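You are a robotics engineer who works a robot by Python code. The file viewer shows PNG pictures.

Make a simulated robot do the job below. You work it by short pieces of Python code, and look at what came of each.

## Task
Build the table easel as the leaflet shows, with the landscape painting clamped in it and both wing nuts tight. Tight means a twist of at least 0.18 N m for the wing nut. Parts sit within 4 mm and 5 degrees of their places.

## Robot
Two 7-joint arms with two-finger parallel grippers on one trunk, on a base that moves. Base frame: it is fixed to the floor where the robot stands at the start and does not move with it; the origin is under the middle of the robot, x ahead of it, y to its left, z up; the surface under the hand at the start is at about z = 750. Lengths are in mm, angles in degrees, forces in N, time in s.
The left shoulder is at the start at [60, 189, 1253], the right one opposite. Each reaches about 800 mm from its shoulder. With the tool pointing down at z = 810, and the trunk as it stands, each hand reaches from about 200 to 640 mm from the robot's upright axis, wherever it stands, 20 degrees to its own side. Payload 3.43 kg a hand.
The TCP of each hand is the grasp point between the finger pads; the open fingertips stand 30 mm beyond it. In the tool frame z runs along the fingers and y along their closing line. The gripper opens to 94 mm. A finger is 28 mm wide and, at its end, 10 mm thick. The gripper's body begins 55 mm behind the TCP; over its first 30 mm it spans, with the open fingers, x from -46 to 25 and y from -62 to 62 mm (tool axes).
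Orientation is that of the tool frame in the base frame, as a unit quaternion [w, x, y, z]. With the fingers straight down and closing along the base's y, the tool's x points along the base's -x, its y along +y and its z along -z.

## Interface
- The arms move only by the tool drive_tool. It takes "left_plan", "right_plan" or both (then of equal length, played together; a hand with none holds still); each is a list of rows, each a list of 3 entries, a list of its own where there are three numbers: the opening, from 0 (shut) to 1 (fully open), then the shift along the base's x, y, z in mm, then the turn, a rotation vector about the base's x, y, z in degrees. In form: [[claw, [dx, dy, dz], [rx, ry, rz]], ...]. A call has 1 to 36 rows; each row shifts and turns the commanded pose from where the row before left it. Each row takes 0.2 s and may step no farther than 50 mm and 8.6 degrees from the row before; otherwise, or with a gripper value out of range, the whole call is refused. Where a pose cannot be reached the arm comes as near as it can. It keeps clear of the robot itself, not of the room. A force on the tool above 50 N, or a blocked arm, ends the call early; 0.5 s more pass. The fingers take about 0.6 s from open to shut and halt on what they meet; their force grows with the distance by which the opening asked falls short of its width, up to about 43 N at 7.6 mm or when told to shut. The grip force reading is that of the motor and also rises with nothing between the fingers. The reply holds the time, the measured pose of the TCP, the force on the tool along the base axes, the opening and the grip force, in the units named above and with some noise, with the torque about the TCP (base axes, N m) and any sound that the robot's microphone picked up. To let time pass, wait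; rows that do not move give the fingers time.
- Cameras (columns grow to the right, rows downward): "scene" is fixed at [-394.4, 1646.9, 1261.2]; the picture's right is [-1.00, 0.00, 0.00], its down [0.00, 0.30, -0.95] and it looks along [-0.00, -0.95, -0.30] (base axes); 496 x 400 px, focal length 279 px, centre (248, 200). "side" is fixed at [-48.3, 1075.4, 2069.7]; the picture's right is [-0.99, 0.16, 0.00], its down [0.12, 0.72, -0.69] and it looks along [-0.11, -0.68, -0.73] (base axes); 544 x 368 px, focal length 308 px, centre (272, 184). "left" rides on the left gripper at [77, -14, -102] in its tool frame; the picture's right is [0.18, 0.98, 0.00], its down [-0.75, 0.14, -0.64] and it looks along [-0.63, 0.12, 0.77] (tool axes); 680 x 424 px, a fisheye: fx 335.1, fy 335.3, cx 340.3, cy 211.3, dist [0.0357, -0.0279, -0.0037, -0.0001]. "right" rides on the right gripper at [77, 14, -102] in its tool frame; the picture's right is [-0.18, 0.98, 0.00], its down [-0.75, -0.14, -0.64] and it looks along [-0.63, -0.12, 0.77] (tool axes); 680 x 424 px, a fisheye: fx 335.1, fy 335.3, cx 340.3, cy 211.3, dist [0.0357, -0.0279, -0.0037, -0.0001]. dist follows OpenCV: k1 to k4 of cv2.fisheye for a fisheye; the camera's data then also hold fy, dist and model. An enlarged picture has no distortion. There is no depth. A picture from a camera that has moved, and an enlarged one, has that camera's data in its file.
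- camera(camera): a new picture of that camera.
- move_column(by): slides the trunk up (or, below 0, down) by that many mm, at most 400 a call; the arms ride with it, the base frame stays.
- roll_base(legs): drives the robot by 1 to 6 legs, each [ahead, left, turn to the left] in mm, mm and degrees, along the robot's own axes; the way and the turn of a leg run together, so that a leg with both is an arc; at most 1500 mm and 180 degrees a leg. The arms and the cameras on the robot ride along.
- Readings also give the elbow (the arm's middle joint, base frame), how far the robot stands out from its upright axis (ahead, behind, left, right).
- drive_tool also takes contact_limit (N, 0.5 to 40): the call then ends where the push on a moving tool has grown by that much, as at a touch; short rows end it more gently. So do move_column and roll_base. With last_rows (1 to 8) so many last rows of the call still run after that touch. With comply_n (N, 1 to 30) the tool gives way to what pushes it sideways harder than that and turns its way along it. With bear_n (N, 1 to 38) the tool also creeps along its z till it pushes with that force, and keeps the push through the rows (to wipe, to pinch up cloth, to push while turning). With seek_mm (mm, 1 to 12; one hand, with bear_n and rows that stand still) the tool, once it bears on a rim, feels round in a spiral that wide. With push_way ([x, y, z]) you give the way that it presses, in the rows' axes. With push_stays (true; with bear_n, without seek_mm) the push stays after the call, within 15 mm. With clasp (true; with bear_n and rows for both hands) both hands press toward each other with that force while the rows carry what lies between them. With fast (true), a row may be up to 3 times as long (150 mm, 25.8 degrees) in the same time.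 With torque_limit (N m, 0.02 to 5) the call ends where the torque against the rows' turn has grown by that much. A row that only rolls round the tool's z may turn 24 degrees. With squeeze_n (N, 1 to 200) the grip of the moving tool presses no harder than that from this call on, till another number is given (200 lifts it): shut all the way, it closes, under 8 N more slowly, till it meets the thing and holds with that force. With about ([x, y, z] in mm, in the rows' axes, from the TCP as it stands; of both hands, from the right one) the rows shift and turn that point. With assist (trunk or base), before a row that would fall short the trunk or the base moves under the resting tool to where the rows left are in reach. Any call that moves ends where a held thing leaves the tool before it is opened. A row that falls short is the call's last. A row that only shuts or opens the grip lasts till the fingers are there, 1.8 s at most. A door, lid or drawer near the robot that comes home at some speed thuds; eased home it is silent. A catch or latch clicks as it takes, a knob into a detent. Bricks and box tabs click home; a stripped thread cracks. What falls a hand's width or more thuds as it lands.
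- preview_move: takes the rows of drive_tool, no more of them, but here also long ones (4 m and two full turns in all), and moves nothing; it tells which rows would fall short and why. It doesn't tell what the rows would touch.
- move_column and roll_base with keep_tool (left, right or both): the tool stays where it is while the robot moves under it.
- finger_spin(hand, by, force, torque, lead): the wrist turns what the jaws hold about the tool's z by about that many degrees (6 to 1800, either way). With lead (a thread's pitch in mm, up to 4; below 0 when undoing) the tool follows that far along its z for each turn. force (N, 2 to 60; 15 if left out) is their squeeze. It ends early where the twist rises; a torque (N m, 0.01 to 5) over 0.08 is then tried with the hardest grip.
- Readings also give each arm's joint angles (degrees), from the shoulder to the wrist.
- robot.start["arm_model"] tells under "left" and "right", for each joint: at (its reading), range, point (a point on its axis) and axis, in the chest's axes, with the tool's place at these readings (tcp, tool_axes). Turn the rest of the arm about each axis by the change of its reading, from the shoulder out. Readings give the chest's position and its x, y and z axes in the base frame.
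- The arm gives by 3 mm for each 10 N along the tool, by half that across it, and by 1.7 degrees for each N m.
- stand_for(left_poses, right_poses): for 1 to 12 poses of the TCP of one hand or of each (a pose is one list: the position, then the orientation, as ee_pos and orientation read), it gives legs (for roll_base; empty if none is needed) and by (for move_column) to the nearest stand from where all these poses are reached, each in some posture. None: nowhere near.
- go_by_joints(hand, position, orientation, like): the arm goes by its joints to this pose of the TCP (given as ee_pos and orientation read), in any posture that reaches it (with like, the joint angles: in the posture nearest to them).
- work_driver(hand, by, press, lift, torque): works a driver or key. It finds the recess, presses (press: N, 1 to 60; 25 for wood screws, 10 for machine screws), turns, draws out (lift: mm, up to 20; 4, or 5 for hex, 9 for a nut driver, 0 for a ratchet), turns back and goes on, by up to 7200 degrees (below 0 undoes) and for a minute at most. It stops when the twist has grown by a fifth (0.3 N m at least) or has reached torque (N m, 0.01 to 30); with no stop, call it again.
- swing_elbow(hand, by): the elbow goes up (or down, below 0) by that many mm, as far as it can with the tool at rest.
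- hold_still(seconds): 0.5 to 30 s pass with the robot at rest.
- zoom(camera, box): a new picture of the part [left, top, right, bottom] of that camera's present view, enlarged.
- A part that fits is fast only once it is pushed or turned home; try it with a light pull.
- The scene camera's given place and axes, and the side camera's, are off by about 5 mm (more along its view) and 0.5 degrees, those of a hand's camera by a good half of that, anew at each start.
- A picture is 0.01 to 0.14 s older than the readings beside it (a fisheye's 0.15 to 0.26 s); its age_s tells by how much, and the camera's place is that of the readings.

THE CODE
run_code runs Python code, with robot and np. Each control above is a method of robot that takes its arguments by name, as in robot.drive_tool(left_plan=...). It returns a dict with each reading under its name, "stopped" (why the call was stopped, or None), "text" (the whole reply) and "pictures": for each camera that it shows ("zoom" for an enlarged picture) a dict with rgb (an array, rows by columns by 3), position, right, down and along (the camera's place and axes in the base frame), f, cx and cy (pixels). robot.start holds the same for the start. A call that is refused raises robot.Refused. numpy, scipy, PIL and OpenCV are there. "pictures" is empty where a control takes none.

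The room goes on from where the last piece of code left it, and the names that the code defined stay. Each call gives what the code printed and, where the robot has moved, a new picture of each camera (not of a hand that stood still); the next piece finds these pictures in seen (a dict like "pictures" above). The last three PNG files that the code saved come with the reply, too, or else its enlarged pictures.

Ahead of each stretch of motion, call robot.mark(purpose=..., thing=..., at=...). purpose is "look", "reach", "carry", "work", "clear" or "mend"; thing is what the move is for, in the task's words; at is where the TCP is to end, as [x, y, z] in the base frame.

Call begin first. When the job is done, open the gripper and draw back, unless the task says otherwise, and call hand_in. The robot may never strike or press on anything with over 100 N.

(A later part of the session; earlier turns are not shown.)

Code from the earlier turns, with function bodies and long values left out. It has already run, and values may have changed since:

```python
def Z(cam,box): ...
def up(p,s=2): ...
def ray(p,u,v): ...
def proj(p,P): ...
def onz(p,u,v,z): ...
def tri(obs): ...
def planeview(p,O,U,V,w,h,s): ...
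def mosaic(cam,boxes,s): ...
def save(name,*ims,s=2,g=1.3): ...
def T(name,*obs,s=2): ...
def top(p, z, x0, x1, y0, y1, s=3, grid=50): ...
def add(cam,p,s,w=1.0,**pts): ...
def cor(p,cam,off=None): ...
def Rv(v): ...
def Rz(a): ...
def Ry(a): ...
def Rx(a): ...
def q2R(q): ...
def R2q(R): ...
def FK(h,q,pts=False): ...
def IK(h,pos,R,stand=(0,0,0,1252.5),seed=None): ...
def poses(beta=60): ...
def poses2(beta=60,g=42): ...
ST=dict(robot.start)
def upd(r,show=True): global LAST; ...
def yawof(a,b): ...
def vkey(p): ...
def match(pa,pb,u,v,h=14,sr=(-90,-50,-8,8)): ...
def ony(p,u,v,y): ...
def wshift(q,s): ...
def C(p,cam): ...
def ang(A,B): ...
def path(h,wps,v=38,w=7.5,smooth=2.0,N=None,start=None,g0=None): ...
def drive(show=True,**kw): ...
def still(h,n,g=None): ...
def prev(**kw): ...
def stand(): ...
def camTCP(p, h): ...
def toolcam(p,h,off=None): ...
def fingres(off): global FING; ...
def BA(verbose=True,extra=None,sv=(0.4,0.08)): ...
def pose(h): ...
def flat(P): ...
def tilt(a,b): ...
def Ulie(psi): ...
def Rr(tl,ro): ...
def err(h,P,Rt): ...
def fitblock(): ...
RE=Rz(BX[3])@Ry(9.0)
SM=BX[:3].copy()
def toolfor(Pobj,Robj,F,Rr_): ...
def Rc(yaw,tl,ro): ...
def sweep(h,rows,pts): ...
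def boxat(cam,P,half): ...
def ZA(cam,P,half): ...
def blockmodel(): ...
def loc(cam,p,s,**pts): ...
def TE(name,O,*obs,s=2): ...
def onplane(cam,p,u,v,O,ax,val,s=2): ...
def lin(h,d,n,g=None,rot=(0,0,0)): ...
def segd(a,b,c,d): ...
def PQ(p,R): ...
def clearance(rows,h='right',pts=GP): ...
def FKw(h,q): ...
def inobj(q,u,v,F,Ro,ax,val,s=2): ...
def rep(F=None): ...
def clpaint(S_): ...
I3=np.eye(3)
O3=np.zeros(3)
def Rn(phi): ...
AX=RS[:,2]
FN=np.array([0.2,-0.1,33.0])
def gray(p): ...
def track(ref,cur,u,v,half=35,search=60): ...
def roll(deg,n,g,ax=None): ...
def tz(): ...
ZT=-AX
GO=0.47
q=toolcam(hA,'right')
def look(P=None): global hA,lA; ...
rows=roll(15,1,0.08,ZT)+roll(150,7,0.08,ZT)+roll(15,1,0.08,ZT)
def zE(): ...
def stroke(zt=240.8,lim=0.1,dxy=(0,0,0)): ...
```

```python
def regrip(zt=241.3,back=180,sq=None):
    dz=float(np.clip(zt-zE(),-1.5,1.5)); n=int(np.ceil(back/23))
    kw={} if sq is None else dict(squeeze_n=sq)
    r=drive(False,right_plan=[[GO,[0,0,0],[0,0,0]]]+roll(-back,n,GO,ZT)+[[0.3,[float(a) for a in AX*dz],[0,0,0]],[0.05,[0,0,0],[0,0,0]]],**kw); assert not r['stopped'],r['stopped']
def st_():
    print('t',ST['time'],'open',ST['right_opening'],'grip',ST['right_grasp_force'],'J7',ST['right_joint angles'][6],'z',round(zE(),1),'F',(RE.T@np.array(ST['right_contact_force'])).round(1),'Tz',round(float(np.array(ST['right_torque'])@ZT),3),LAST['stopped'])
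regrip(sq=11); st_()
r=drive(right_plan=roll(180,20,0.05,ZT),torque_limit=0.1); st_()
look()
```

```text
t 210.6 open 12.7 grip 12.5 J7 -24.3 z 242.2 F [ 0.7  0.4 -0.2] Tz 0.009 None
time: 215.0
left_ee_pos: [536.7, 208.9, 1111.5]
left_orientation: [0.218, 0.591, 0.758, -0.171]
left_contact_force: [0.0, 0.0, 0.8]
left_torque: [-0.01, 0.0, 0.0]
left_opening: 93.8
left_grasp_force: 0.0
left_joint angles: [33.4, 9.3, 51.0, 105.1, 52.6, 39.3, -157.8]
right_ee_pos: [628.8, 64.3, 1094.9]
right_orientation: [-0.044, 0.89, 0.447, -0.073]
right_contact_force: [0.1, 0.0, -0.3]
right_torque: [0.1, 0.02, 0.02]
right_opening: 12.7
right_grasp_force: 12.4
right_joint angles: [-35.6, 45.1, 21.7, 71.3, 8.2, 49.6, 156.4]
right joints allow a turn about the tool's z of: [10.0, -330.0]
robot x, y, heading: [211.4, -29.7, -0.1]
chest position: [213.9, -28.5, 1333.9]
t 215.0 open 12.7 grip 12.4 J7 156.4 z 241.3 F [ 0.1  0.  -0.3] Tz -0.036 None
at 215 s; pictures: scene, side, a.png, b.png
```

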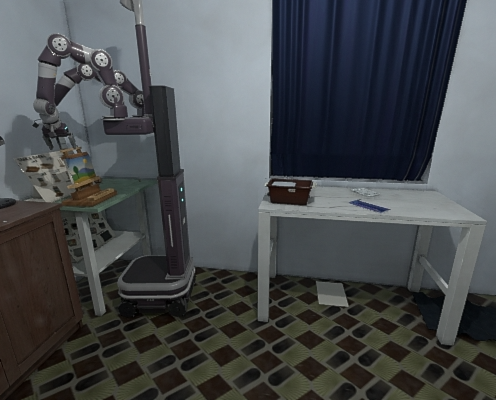

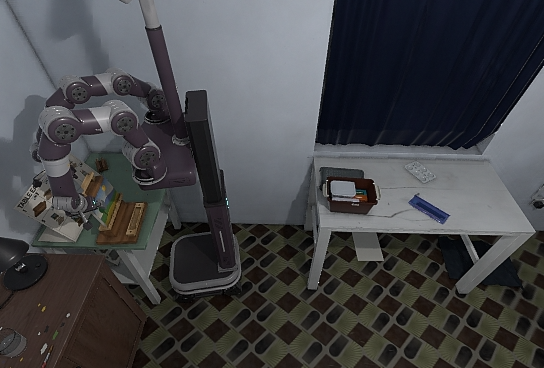

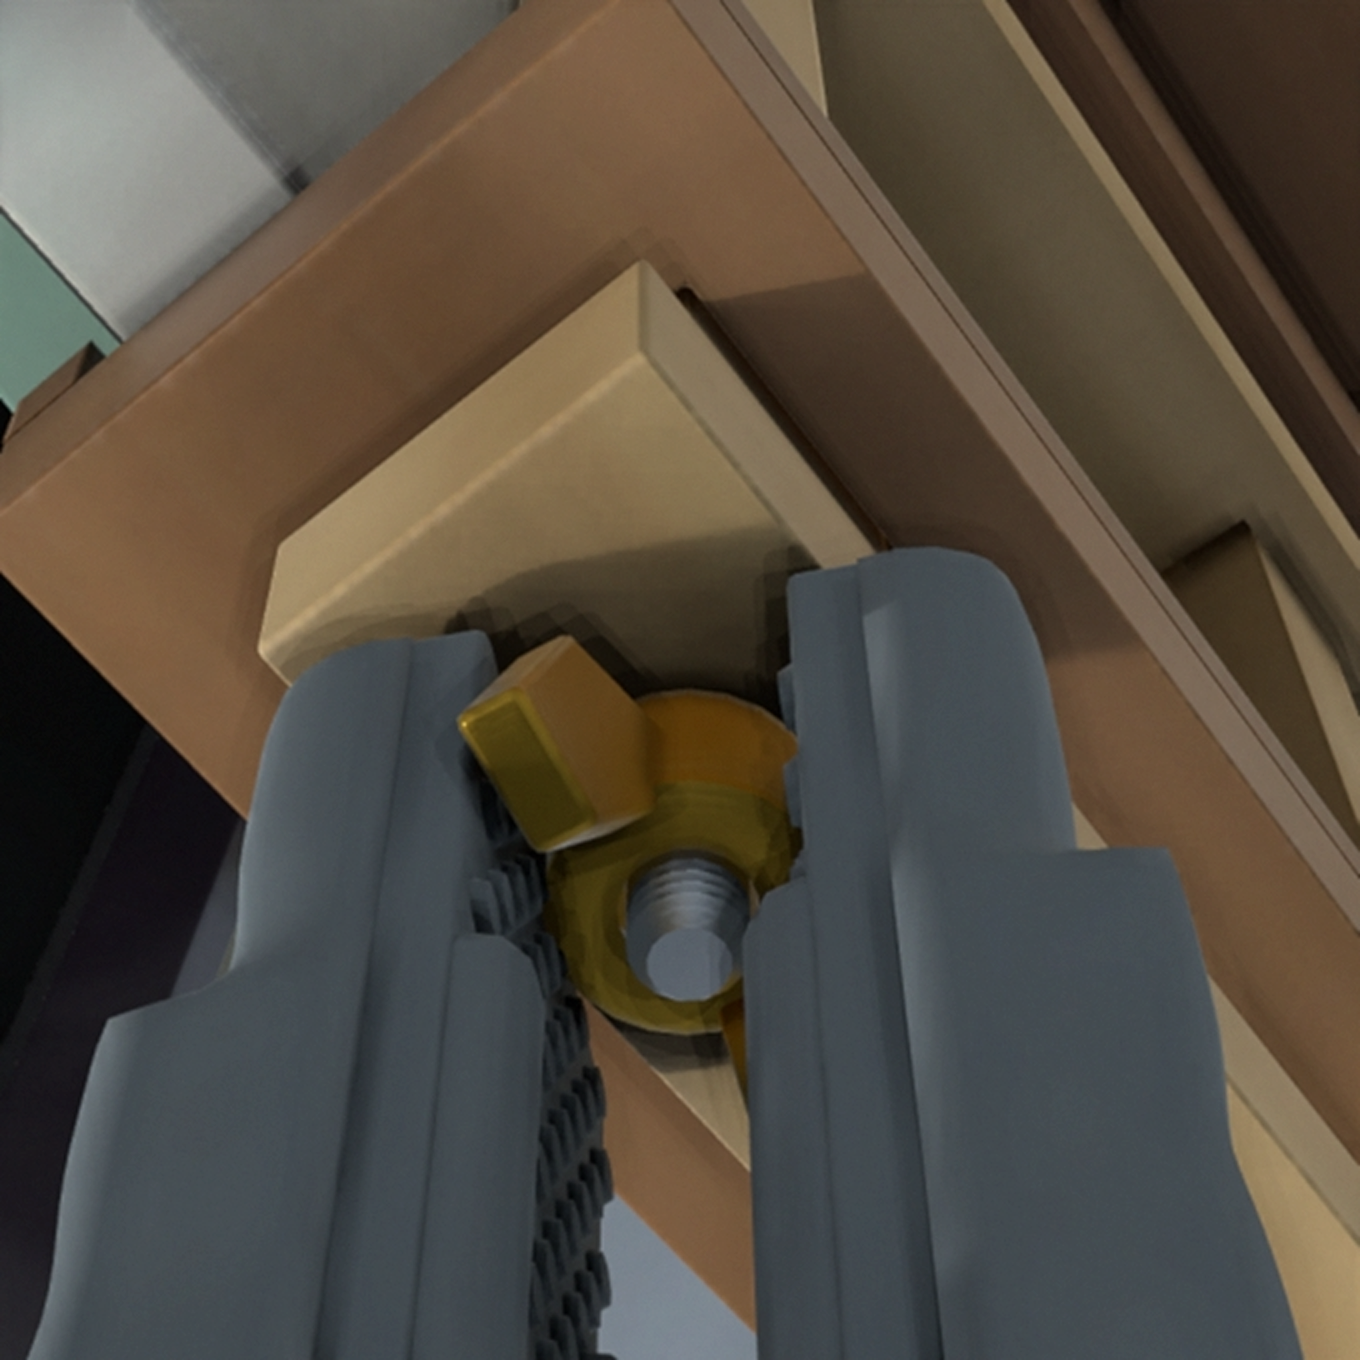

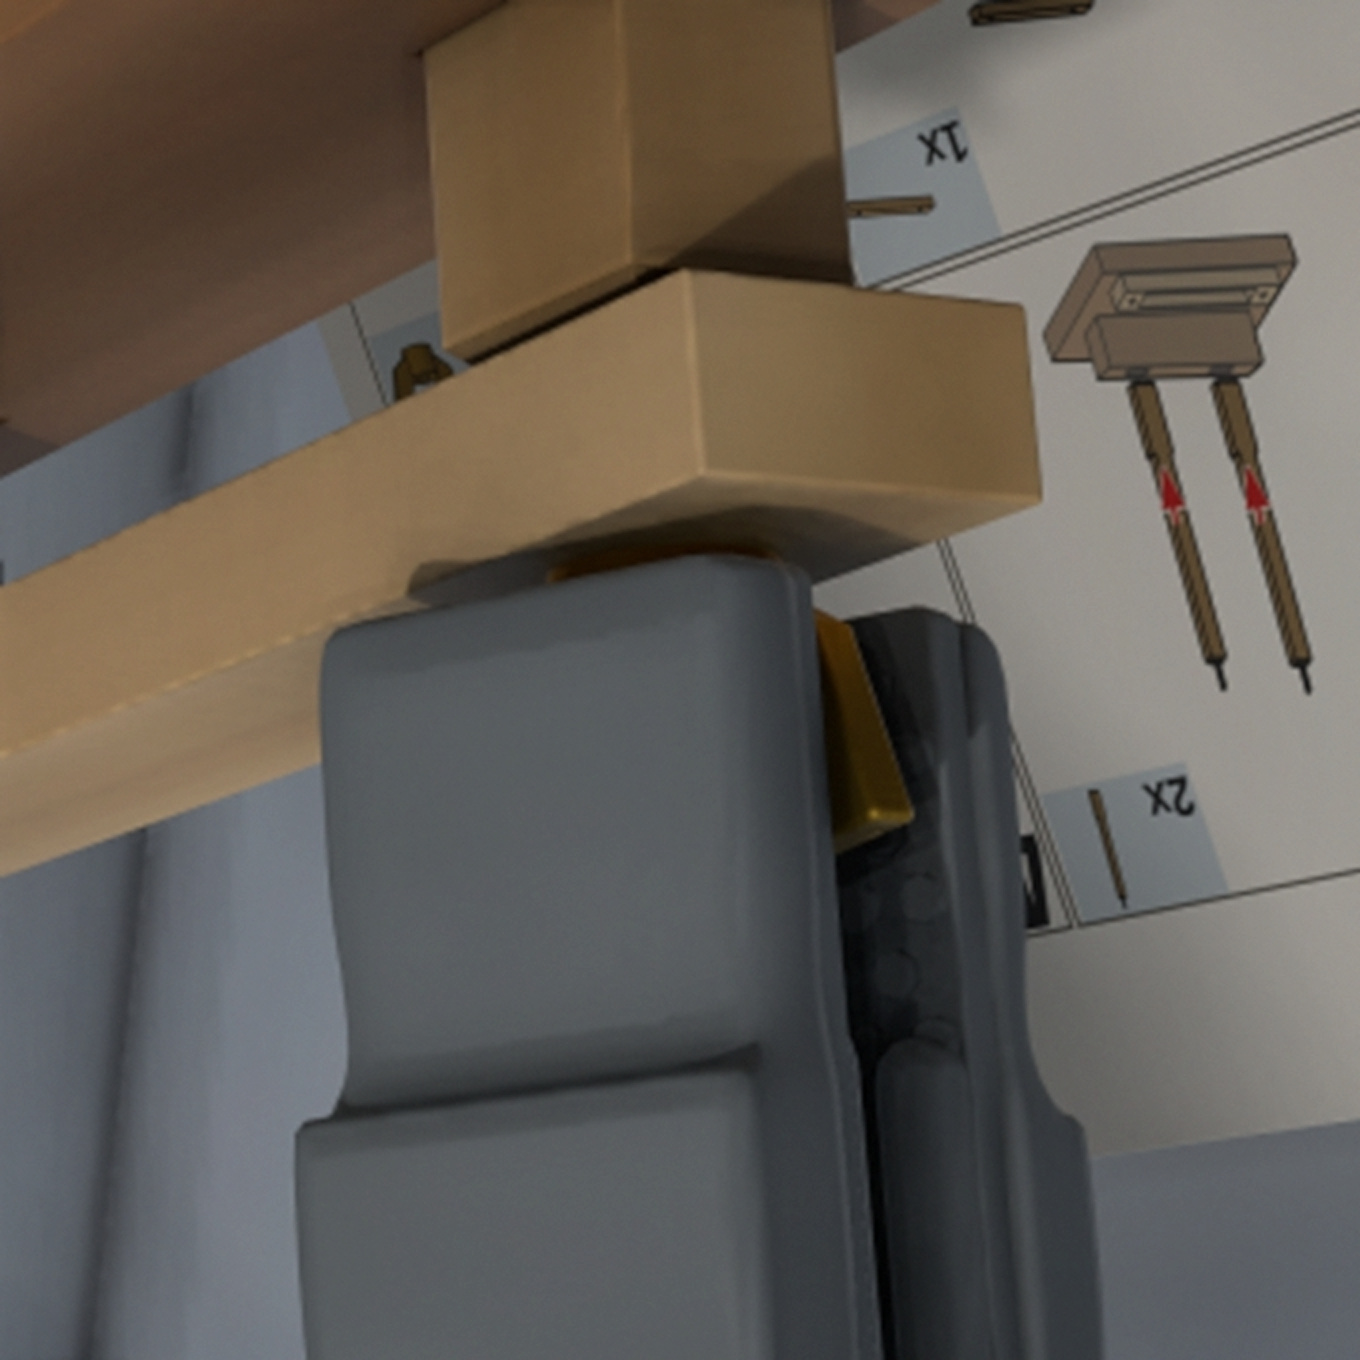

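```python
regrip(zt=240.8); st_()
r=drive(False,right_plan=roll(180,26,0.05,ZT),torque_limit=0.1); st_(); print(r['text'][-400:])
look()
```

```text
t 219.9 open 12.8 grip 12.5 J7 -24.2 z 239.9 F [ 0.8 -0.1 -0.4] Tz -0.04 None
t 226.2 open 12.8 grip 12.2 J7 155.9 z 240.9 F [-0.6  0.8  0.4] Tz -0.038 None
les: [-35.6, 45.2, 21.7, 71.3, 8.4, 49.6, 155.9]
right_elbow: [493.2, -60.9, 1471.4]
right joints allow a turn about the tool's z of: [10.0, -330.0]
trunk travel left (down, up): [-905.0, 85.0]
robot x, y, heading: [211.4, -29.7, -0.1]
stands out: [518.0, 251.0, 398.0, 279.0]
chest position: [214.1, -28.5, 1333.9]
chest axes: [[1.0, -0.0001, -0.0016], [0.0001, 1.0, -0.0013], [0.0016, 0.0013, 1.0]]
at 226 s; pictures: scene, side, a.png, b.png
```

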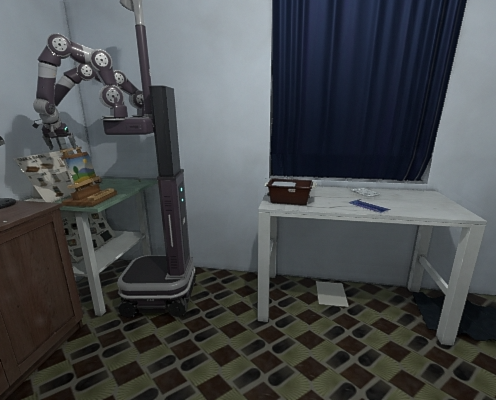

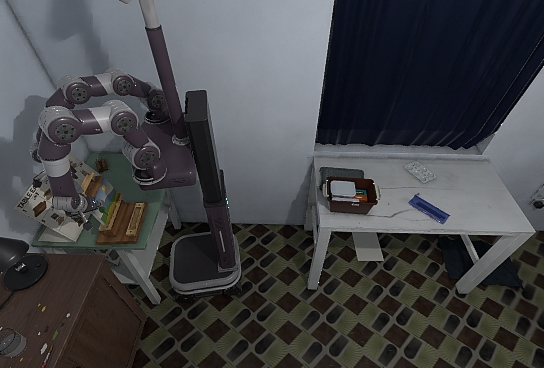

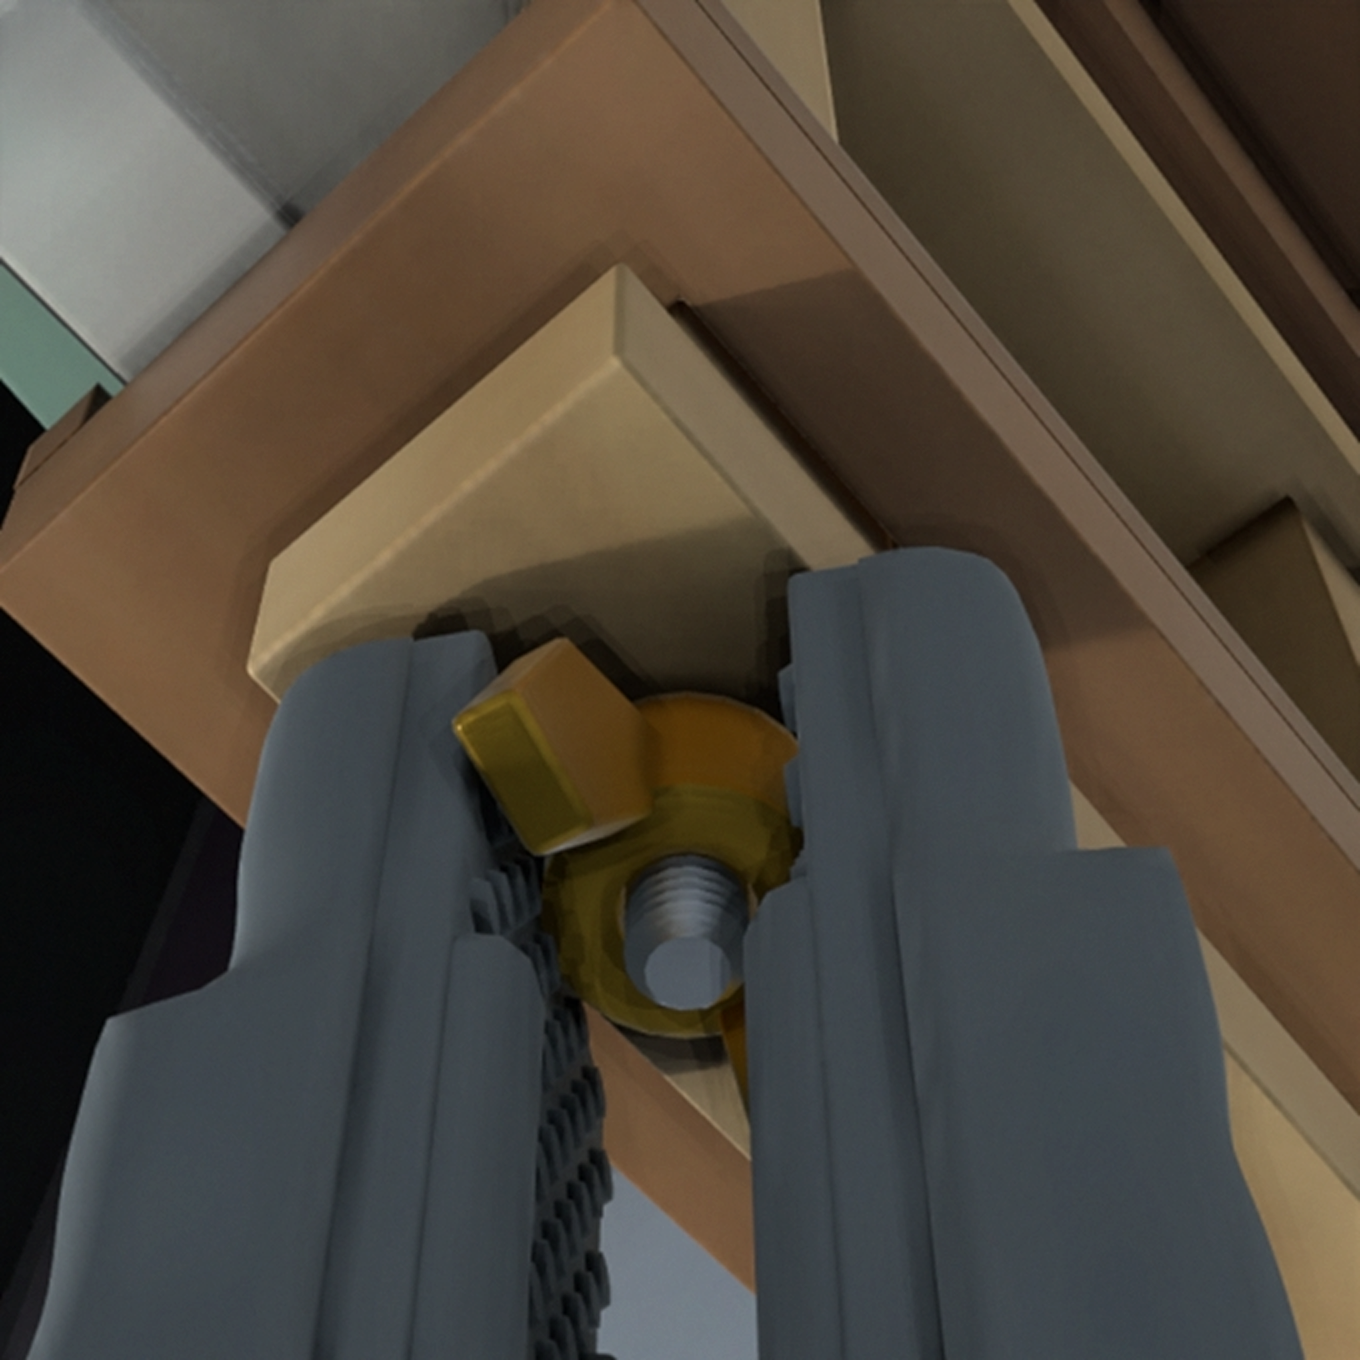

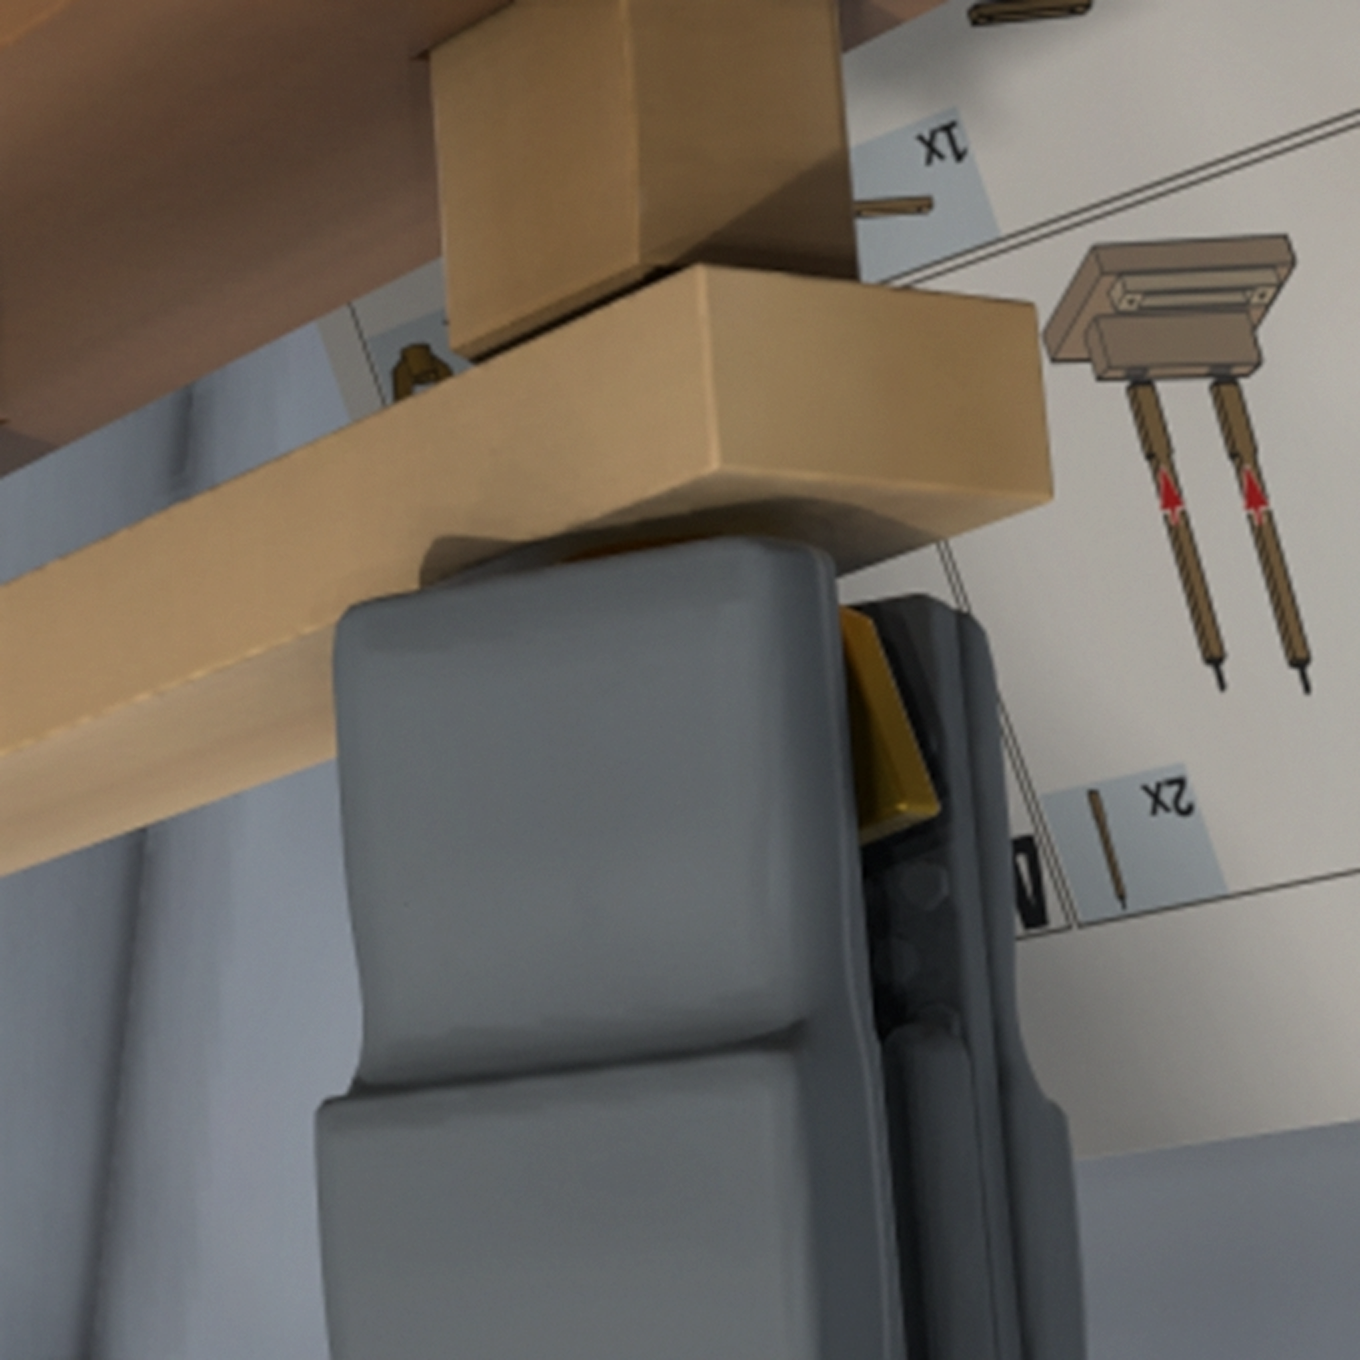

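```python
regrip(zt=240.6); st_()
r=drive(False,right_plan=roll(180,26,0.05,ZT),torque_limit=0.1); st_(); print([l for l in r['text'].split('\n') if 'sound' in l.lower() or 'stopped' in l or 'heard' in l])
look()
```

```text
t 231.7 open 12.7 grip 13.4 J7 -24.3 z 242.2 F [-0.5 -0.4  2.8] Tz -0.01 None
t 234.8 open 12.7 grip 12.9 J7 12.2 z 242.1 F [-0.3 -0.4 -0.1] Tz 0.04 stopped in row 6 (right hand): the torque grew by the amount asked; the commanded pose is now the measured one
['stopped in row 6 (right hand): the torque grew by the amount asked; the commanded pose is now the measured one']
at 235 s; pictures: scene, right, side, a.png, b.png
```

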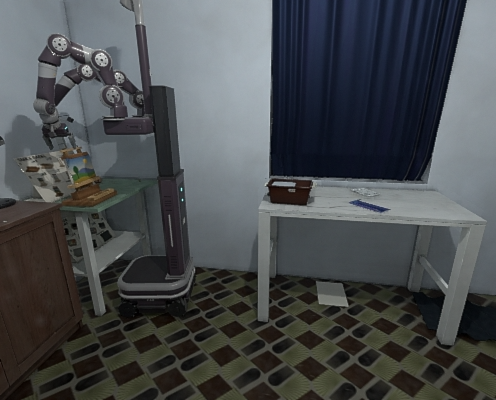

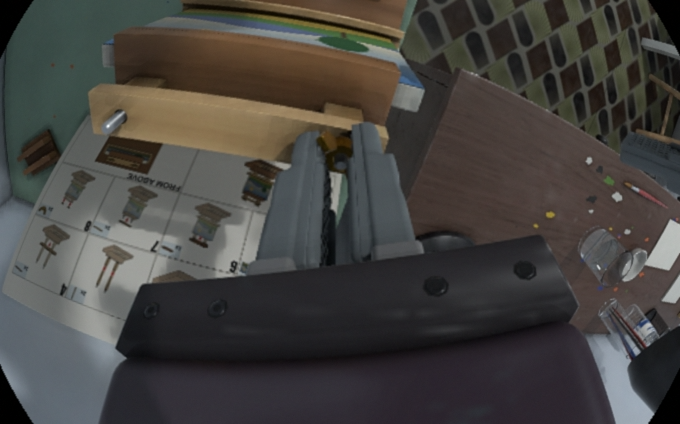

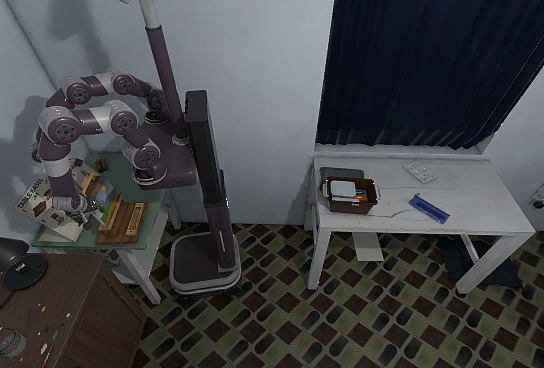

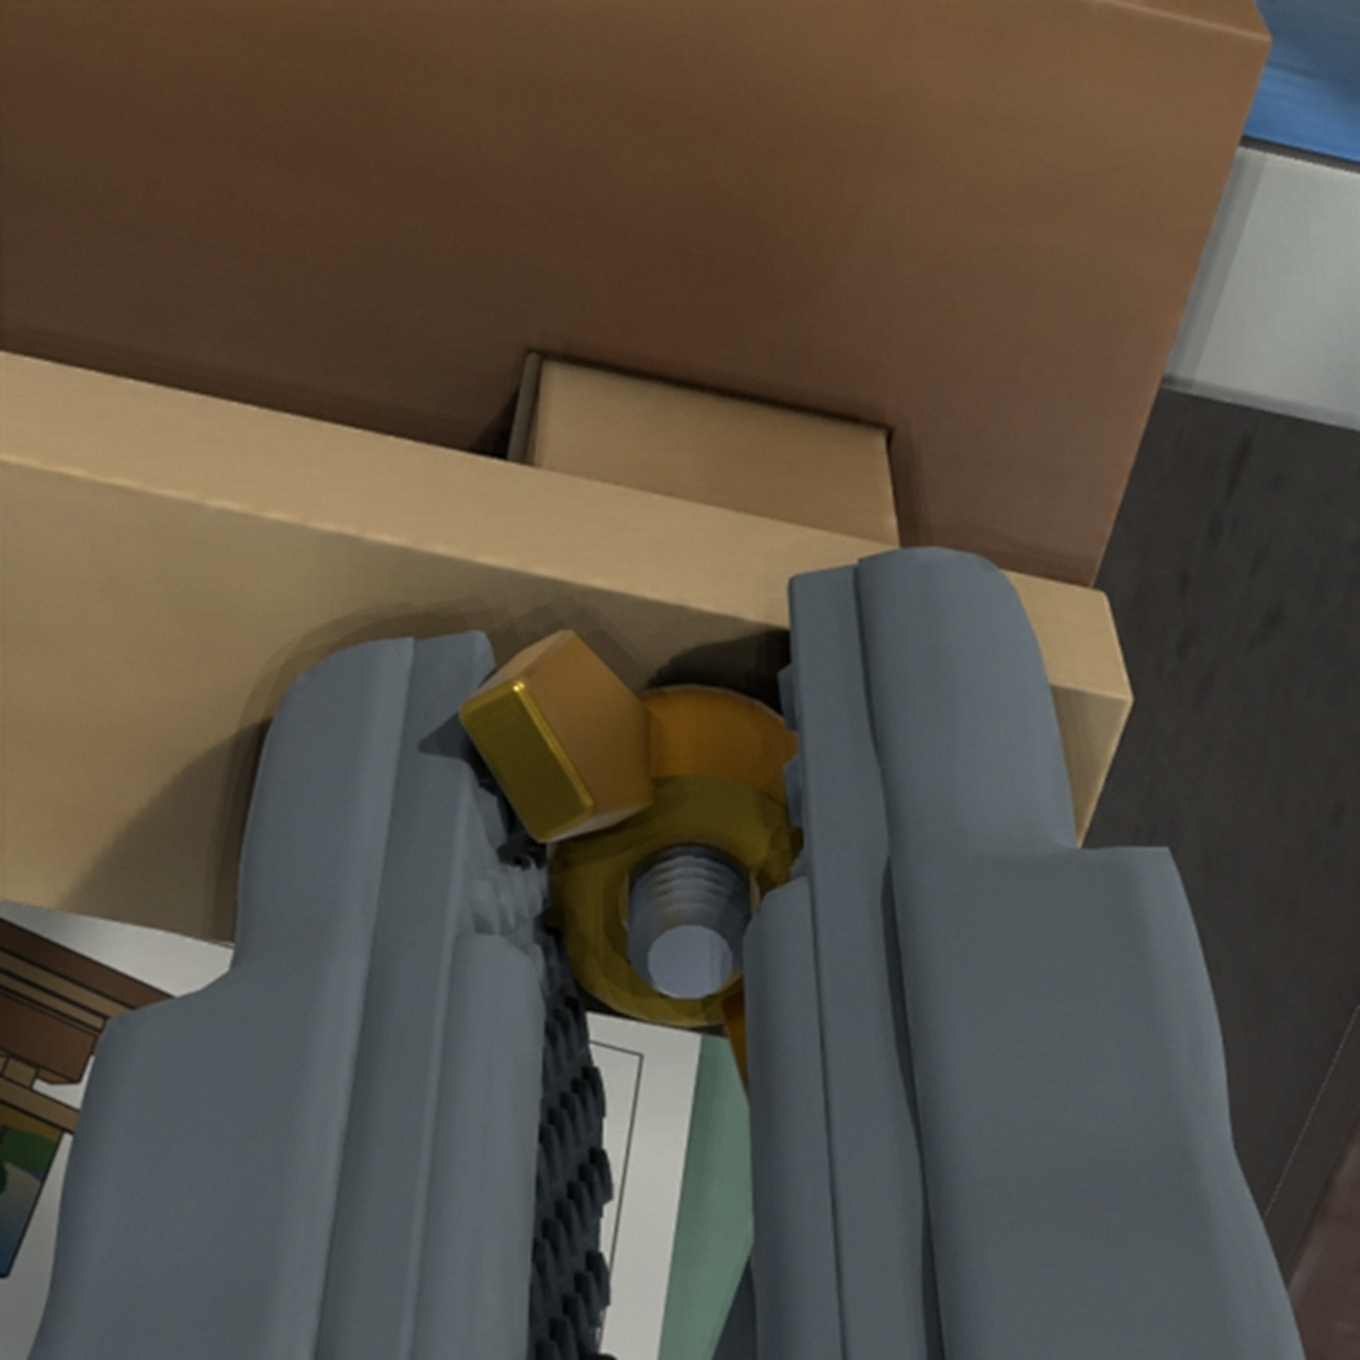

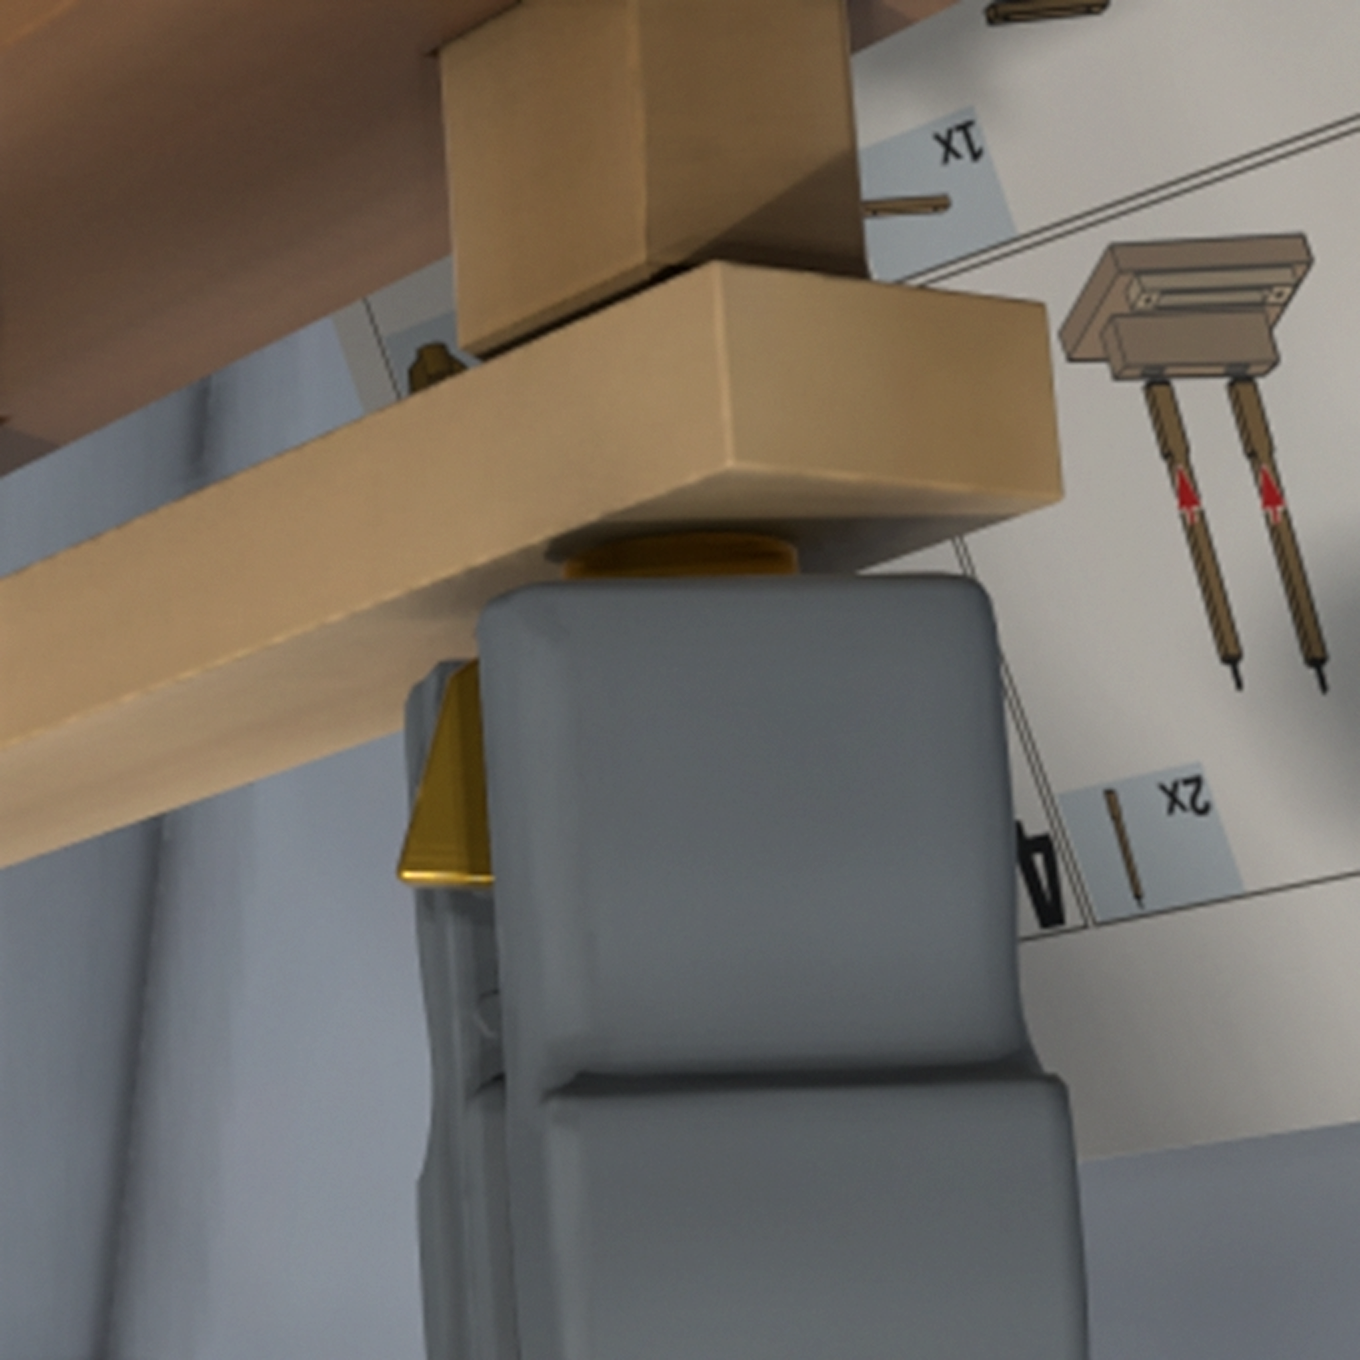

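```python
r=drive(False,right_plan=[[0.0,[0,0,0],[0,0,0]]]+roll(70,28,0.0,ZT),torque_limit=0.27,squeeze_n=25); st_(); print(r['text'][:0],[l for l in r['text'].split('\n') if 'right_torque' in l or 'stopped' in l or 'sound' in l.lower()], [k for k in r.keys()])
look()
```

```text
t 242.4 open 12.3 grip 22.0 J7 77.4 z 242.1 F [-0.3 -1.3 -0.3] Tz 0.074 stopped in row 29 (right hand): the torque grew by the amount asked; the commanded pose is now the measured one
 ['right_torque: [0.03, 0.0, -0.08]', 'stopped in row 29 (right hand): the torque grew by the amount asked; the commanded pose is now the measured one'] ['stopped', 'text', 'time', 'left_ee_pos', 'left_orientation', 'left_contact_force', 'left_torque', 'left_opening', 'left_grasp_force', 'left_joint angles', 'left_elbow', 'right_ee_pos', 'right_orientation', 'right_contact_force', 'right_torque', 'right_opening', 'right_grasp_force', 'right_joint angles', 'right_elbow', "right joints allow a turn about the tool's z of", 'trunk travel left (down, up)', 'robot x, y, heading', 'stands out', 'chest position', 'chest axes', 'stopped in row 29 (right hand)', 'pictures']
at 242 s; pictures: scene, right, side, a.png, b.png
```

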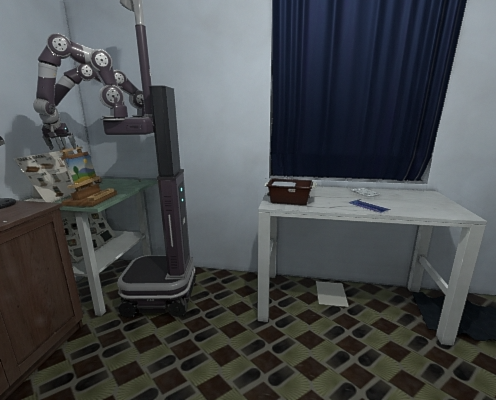

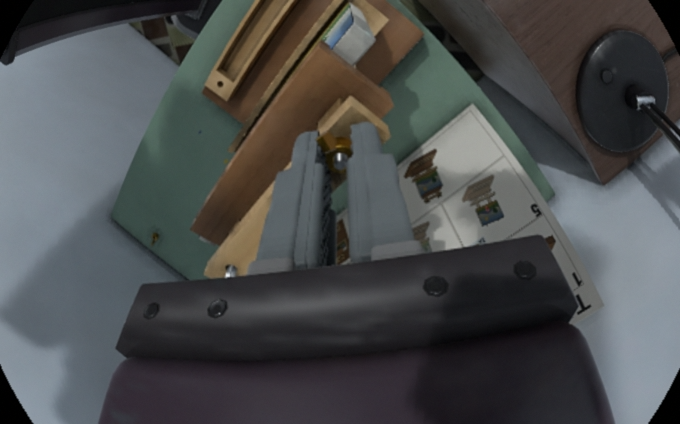

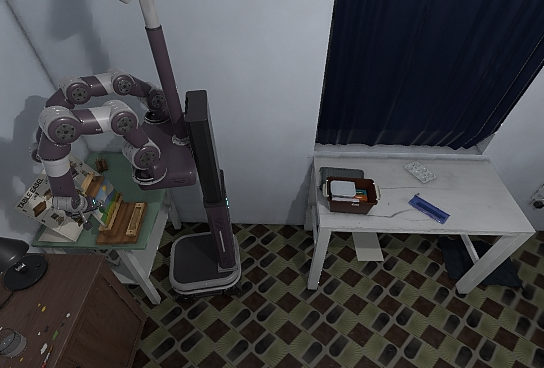

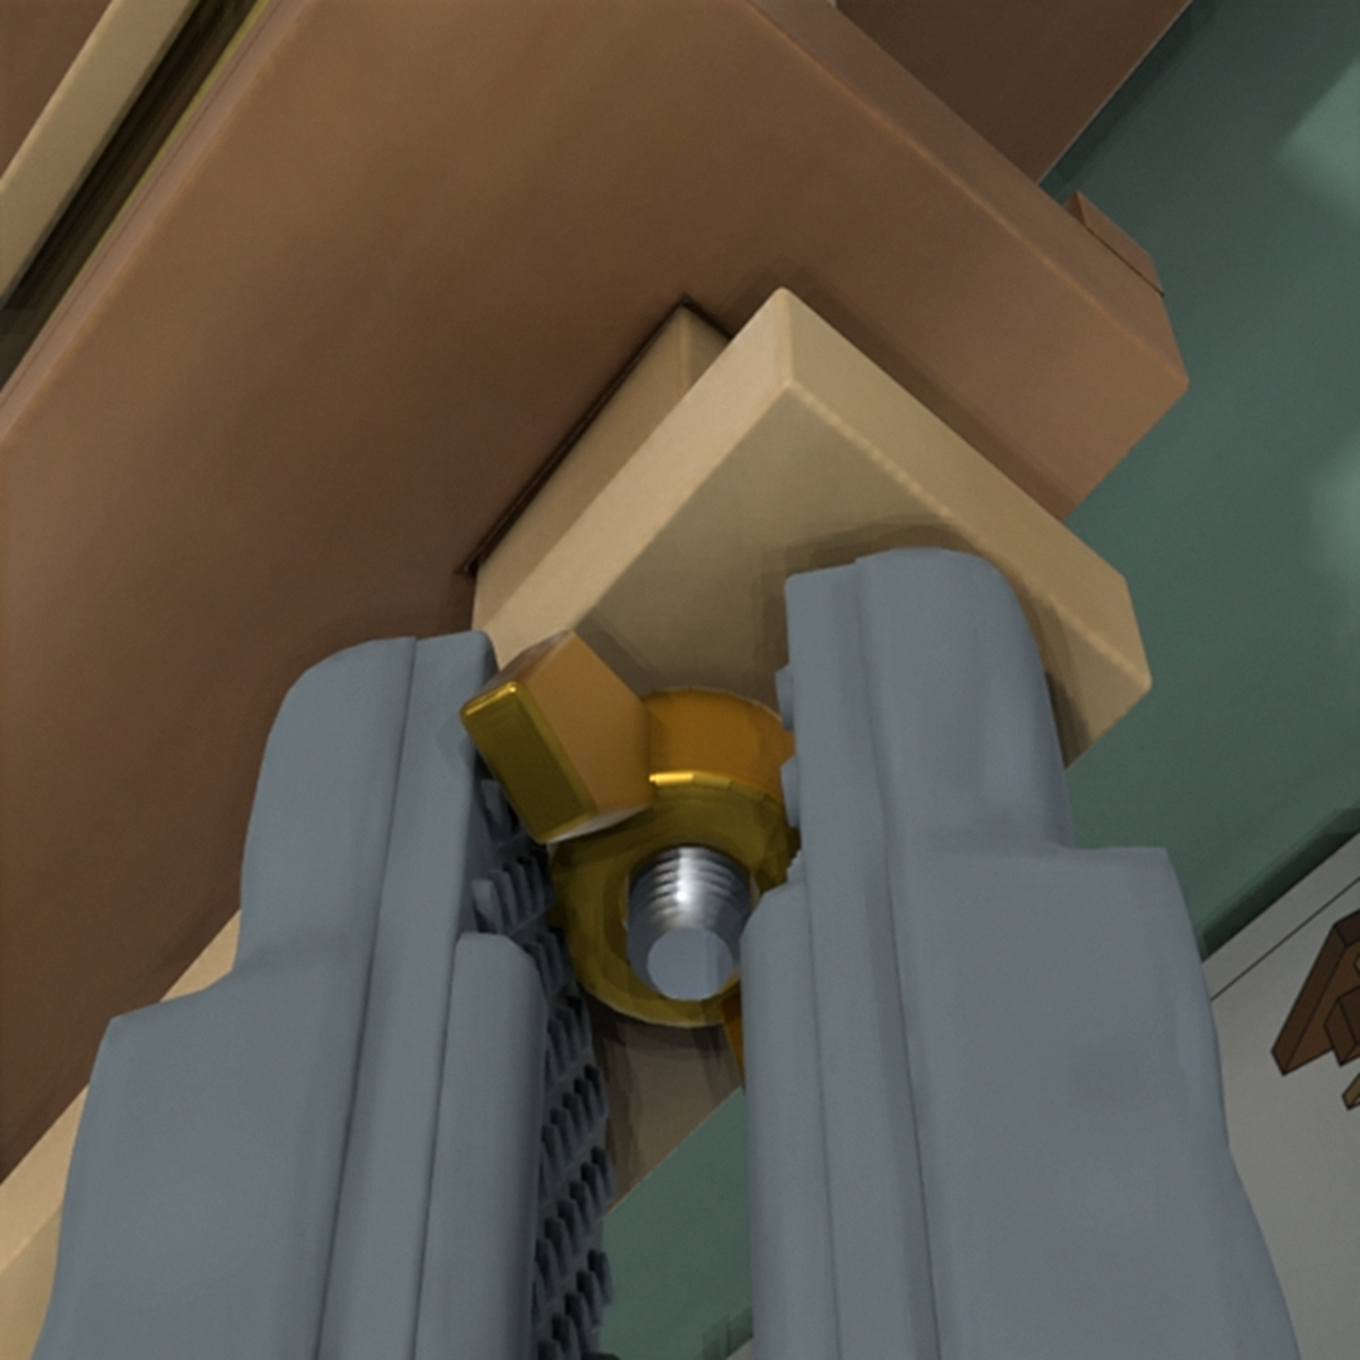

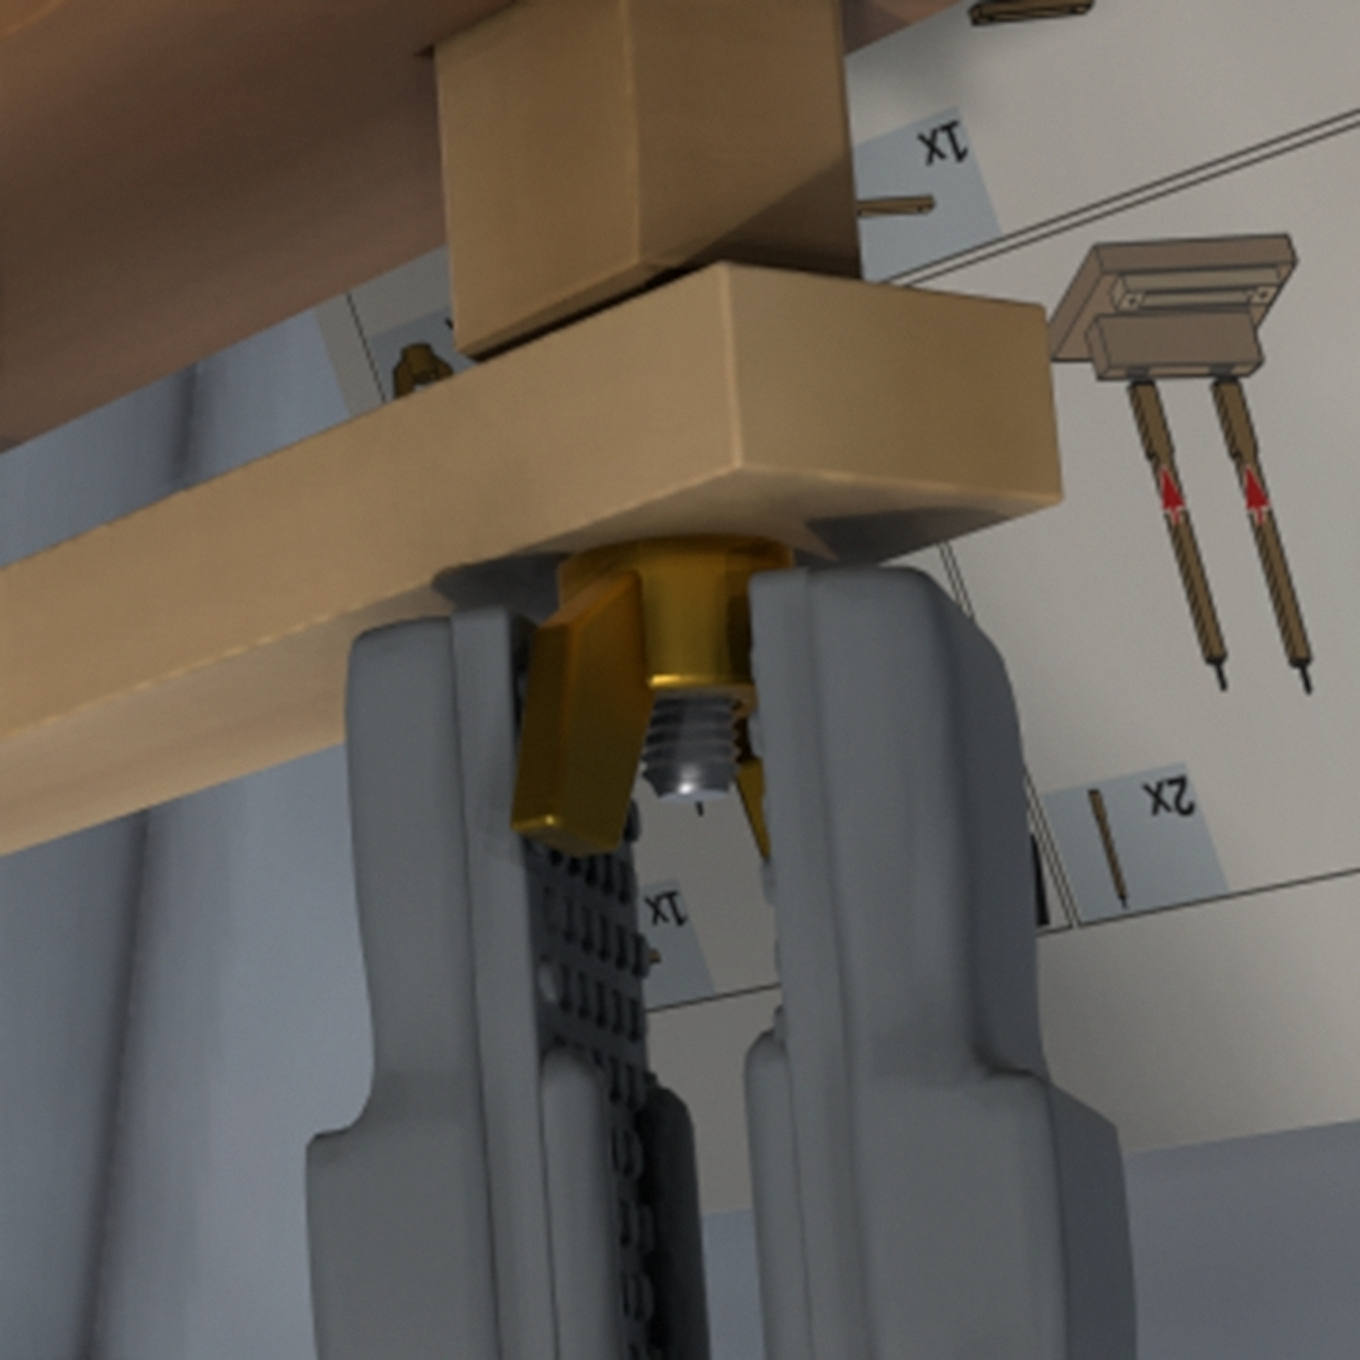

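```python
def Tread(n=6):
    out=[]
    for _ in range(n):
        r=robot.camera(camera='side')
        if 'right_torque' not in r: return None
        out.append(float(np.array(r['right_torque'])@ZT))
    return np.round(out,3)
print('before',Tread(3))
r=drive(False,right_plan=roll(12,5,0.0,ZT),torque_limit=0.55); st_(); print(Tread())
```

```text
before None
t 244.2 open 12.4 grip 22.6 J7 88.8 z 242.0 F [ 1.3 -0.8  0.1] Tz -0.162 None
None
at 244 s; pictures: scene, right, side
```

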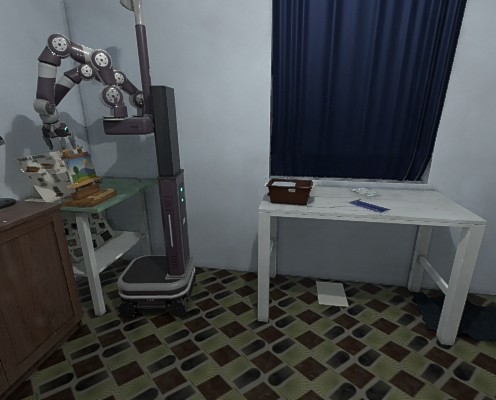

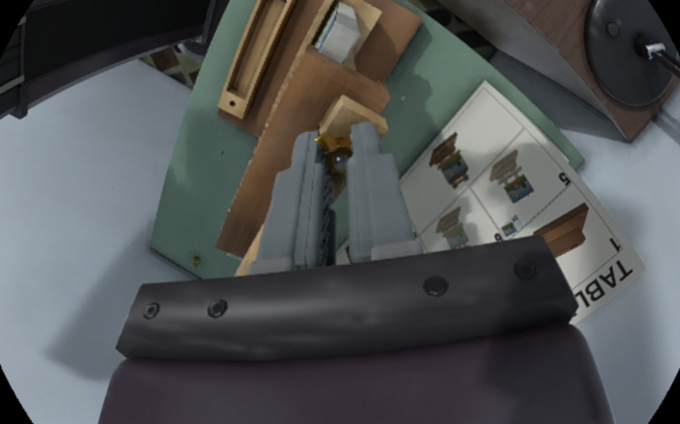

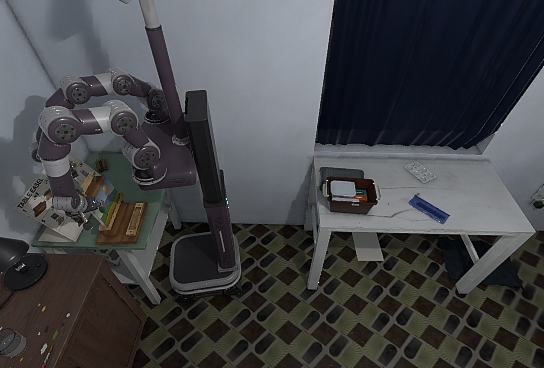

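```python
T0=[]
for _ in range(2):
    upd(robot.hold_still(seconds=0.5),False); T0.append(float(np.array(ST['right_torque'])@ZT))
print(T0); base=-np.mean(T0)
r=drive(False,right_plan=roll(30,15,0.0,ZT),torque_limit=float(0.30-base)); st_(); print(0.30-base, [k for k in r if k not in ST or 'sound' in k])
print(r['text'][-300:])
```

```text
[-0.1253925251577947, -0.14002582479881218]
t 246.1 open 12.3 grip 22.9 J7 90.2 z 242.1 F [-0.6 -0.4  0.4] Tz 0.026 stopped in row 3 (right hand): the torque grew by the amount asked; the commanded pose is now the measured one
0.16729082502169657 []
ng: [211.4, -29.7, -0.1]
stands out: [507.0, 251.0, 398.0, 279.0]
chest position: [213.9, -28.5, 1333.9]
chest axes: [[1.0, -0.0001, -0.0014], [0.0001, 1.0, -0.0012], [0.0014, 0.0012, 1.0]]
stopped in row 3 (right hand): the torque grew by the amount asked; the commanded pose is now the measured one
at 246 s; pictures: scene, side
```

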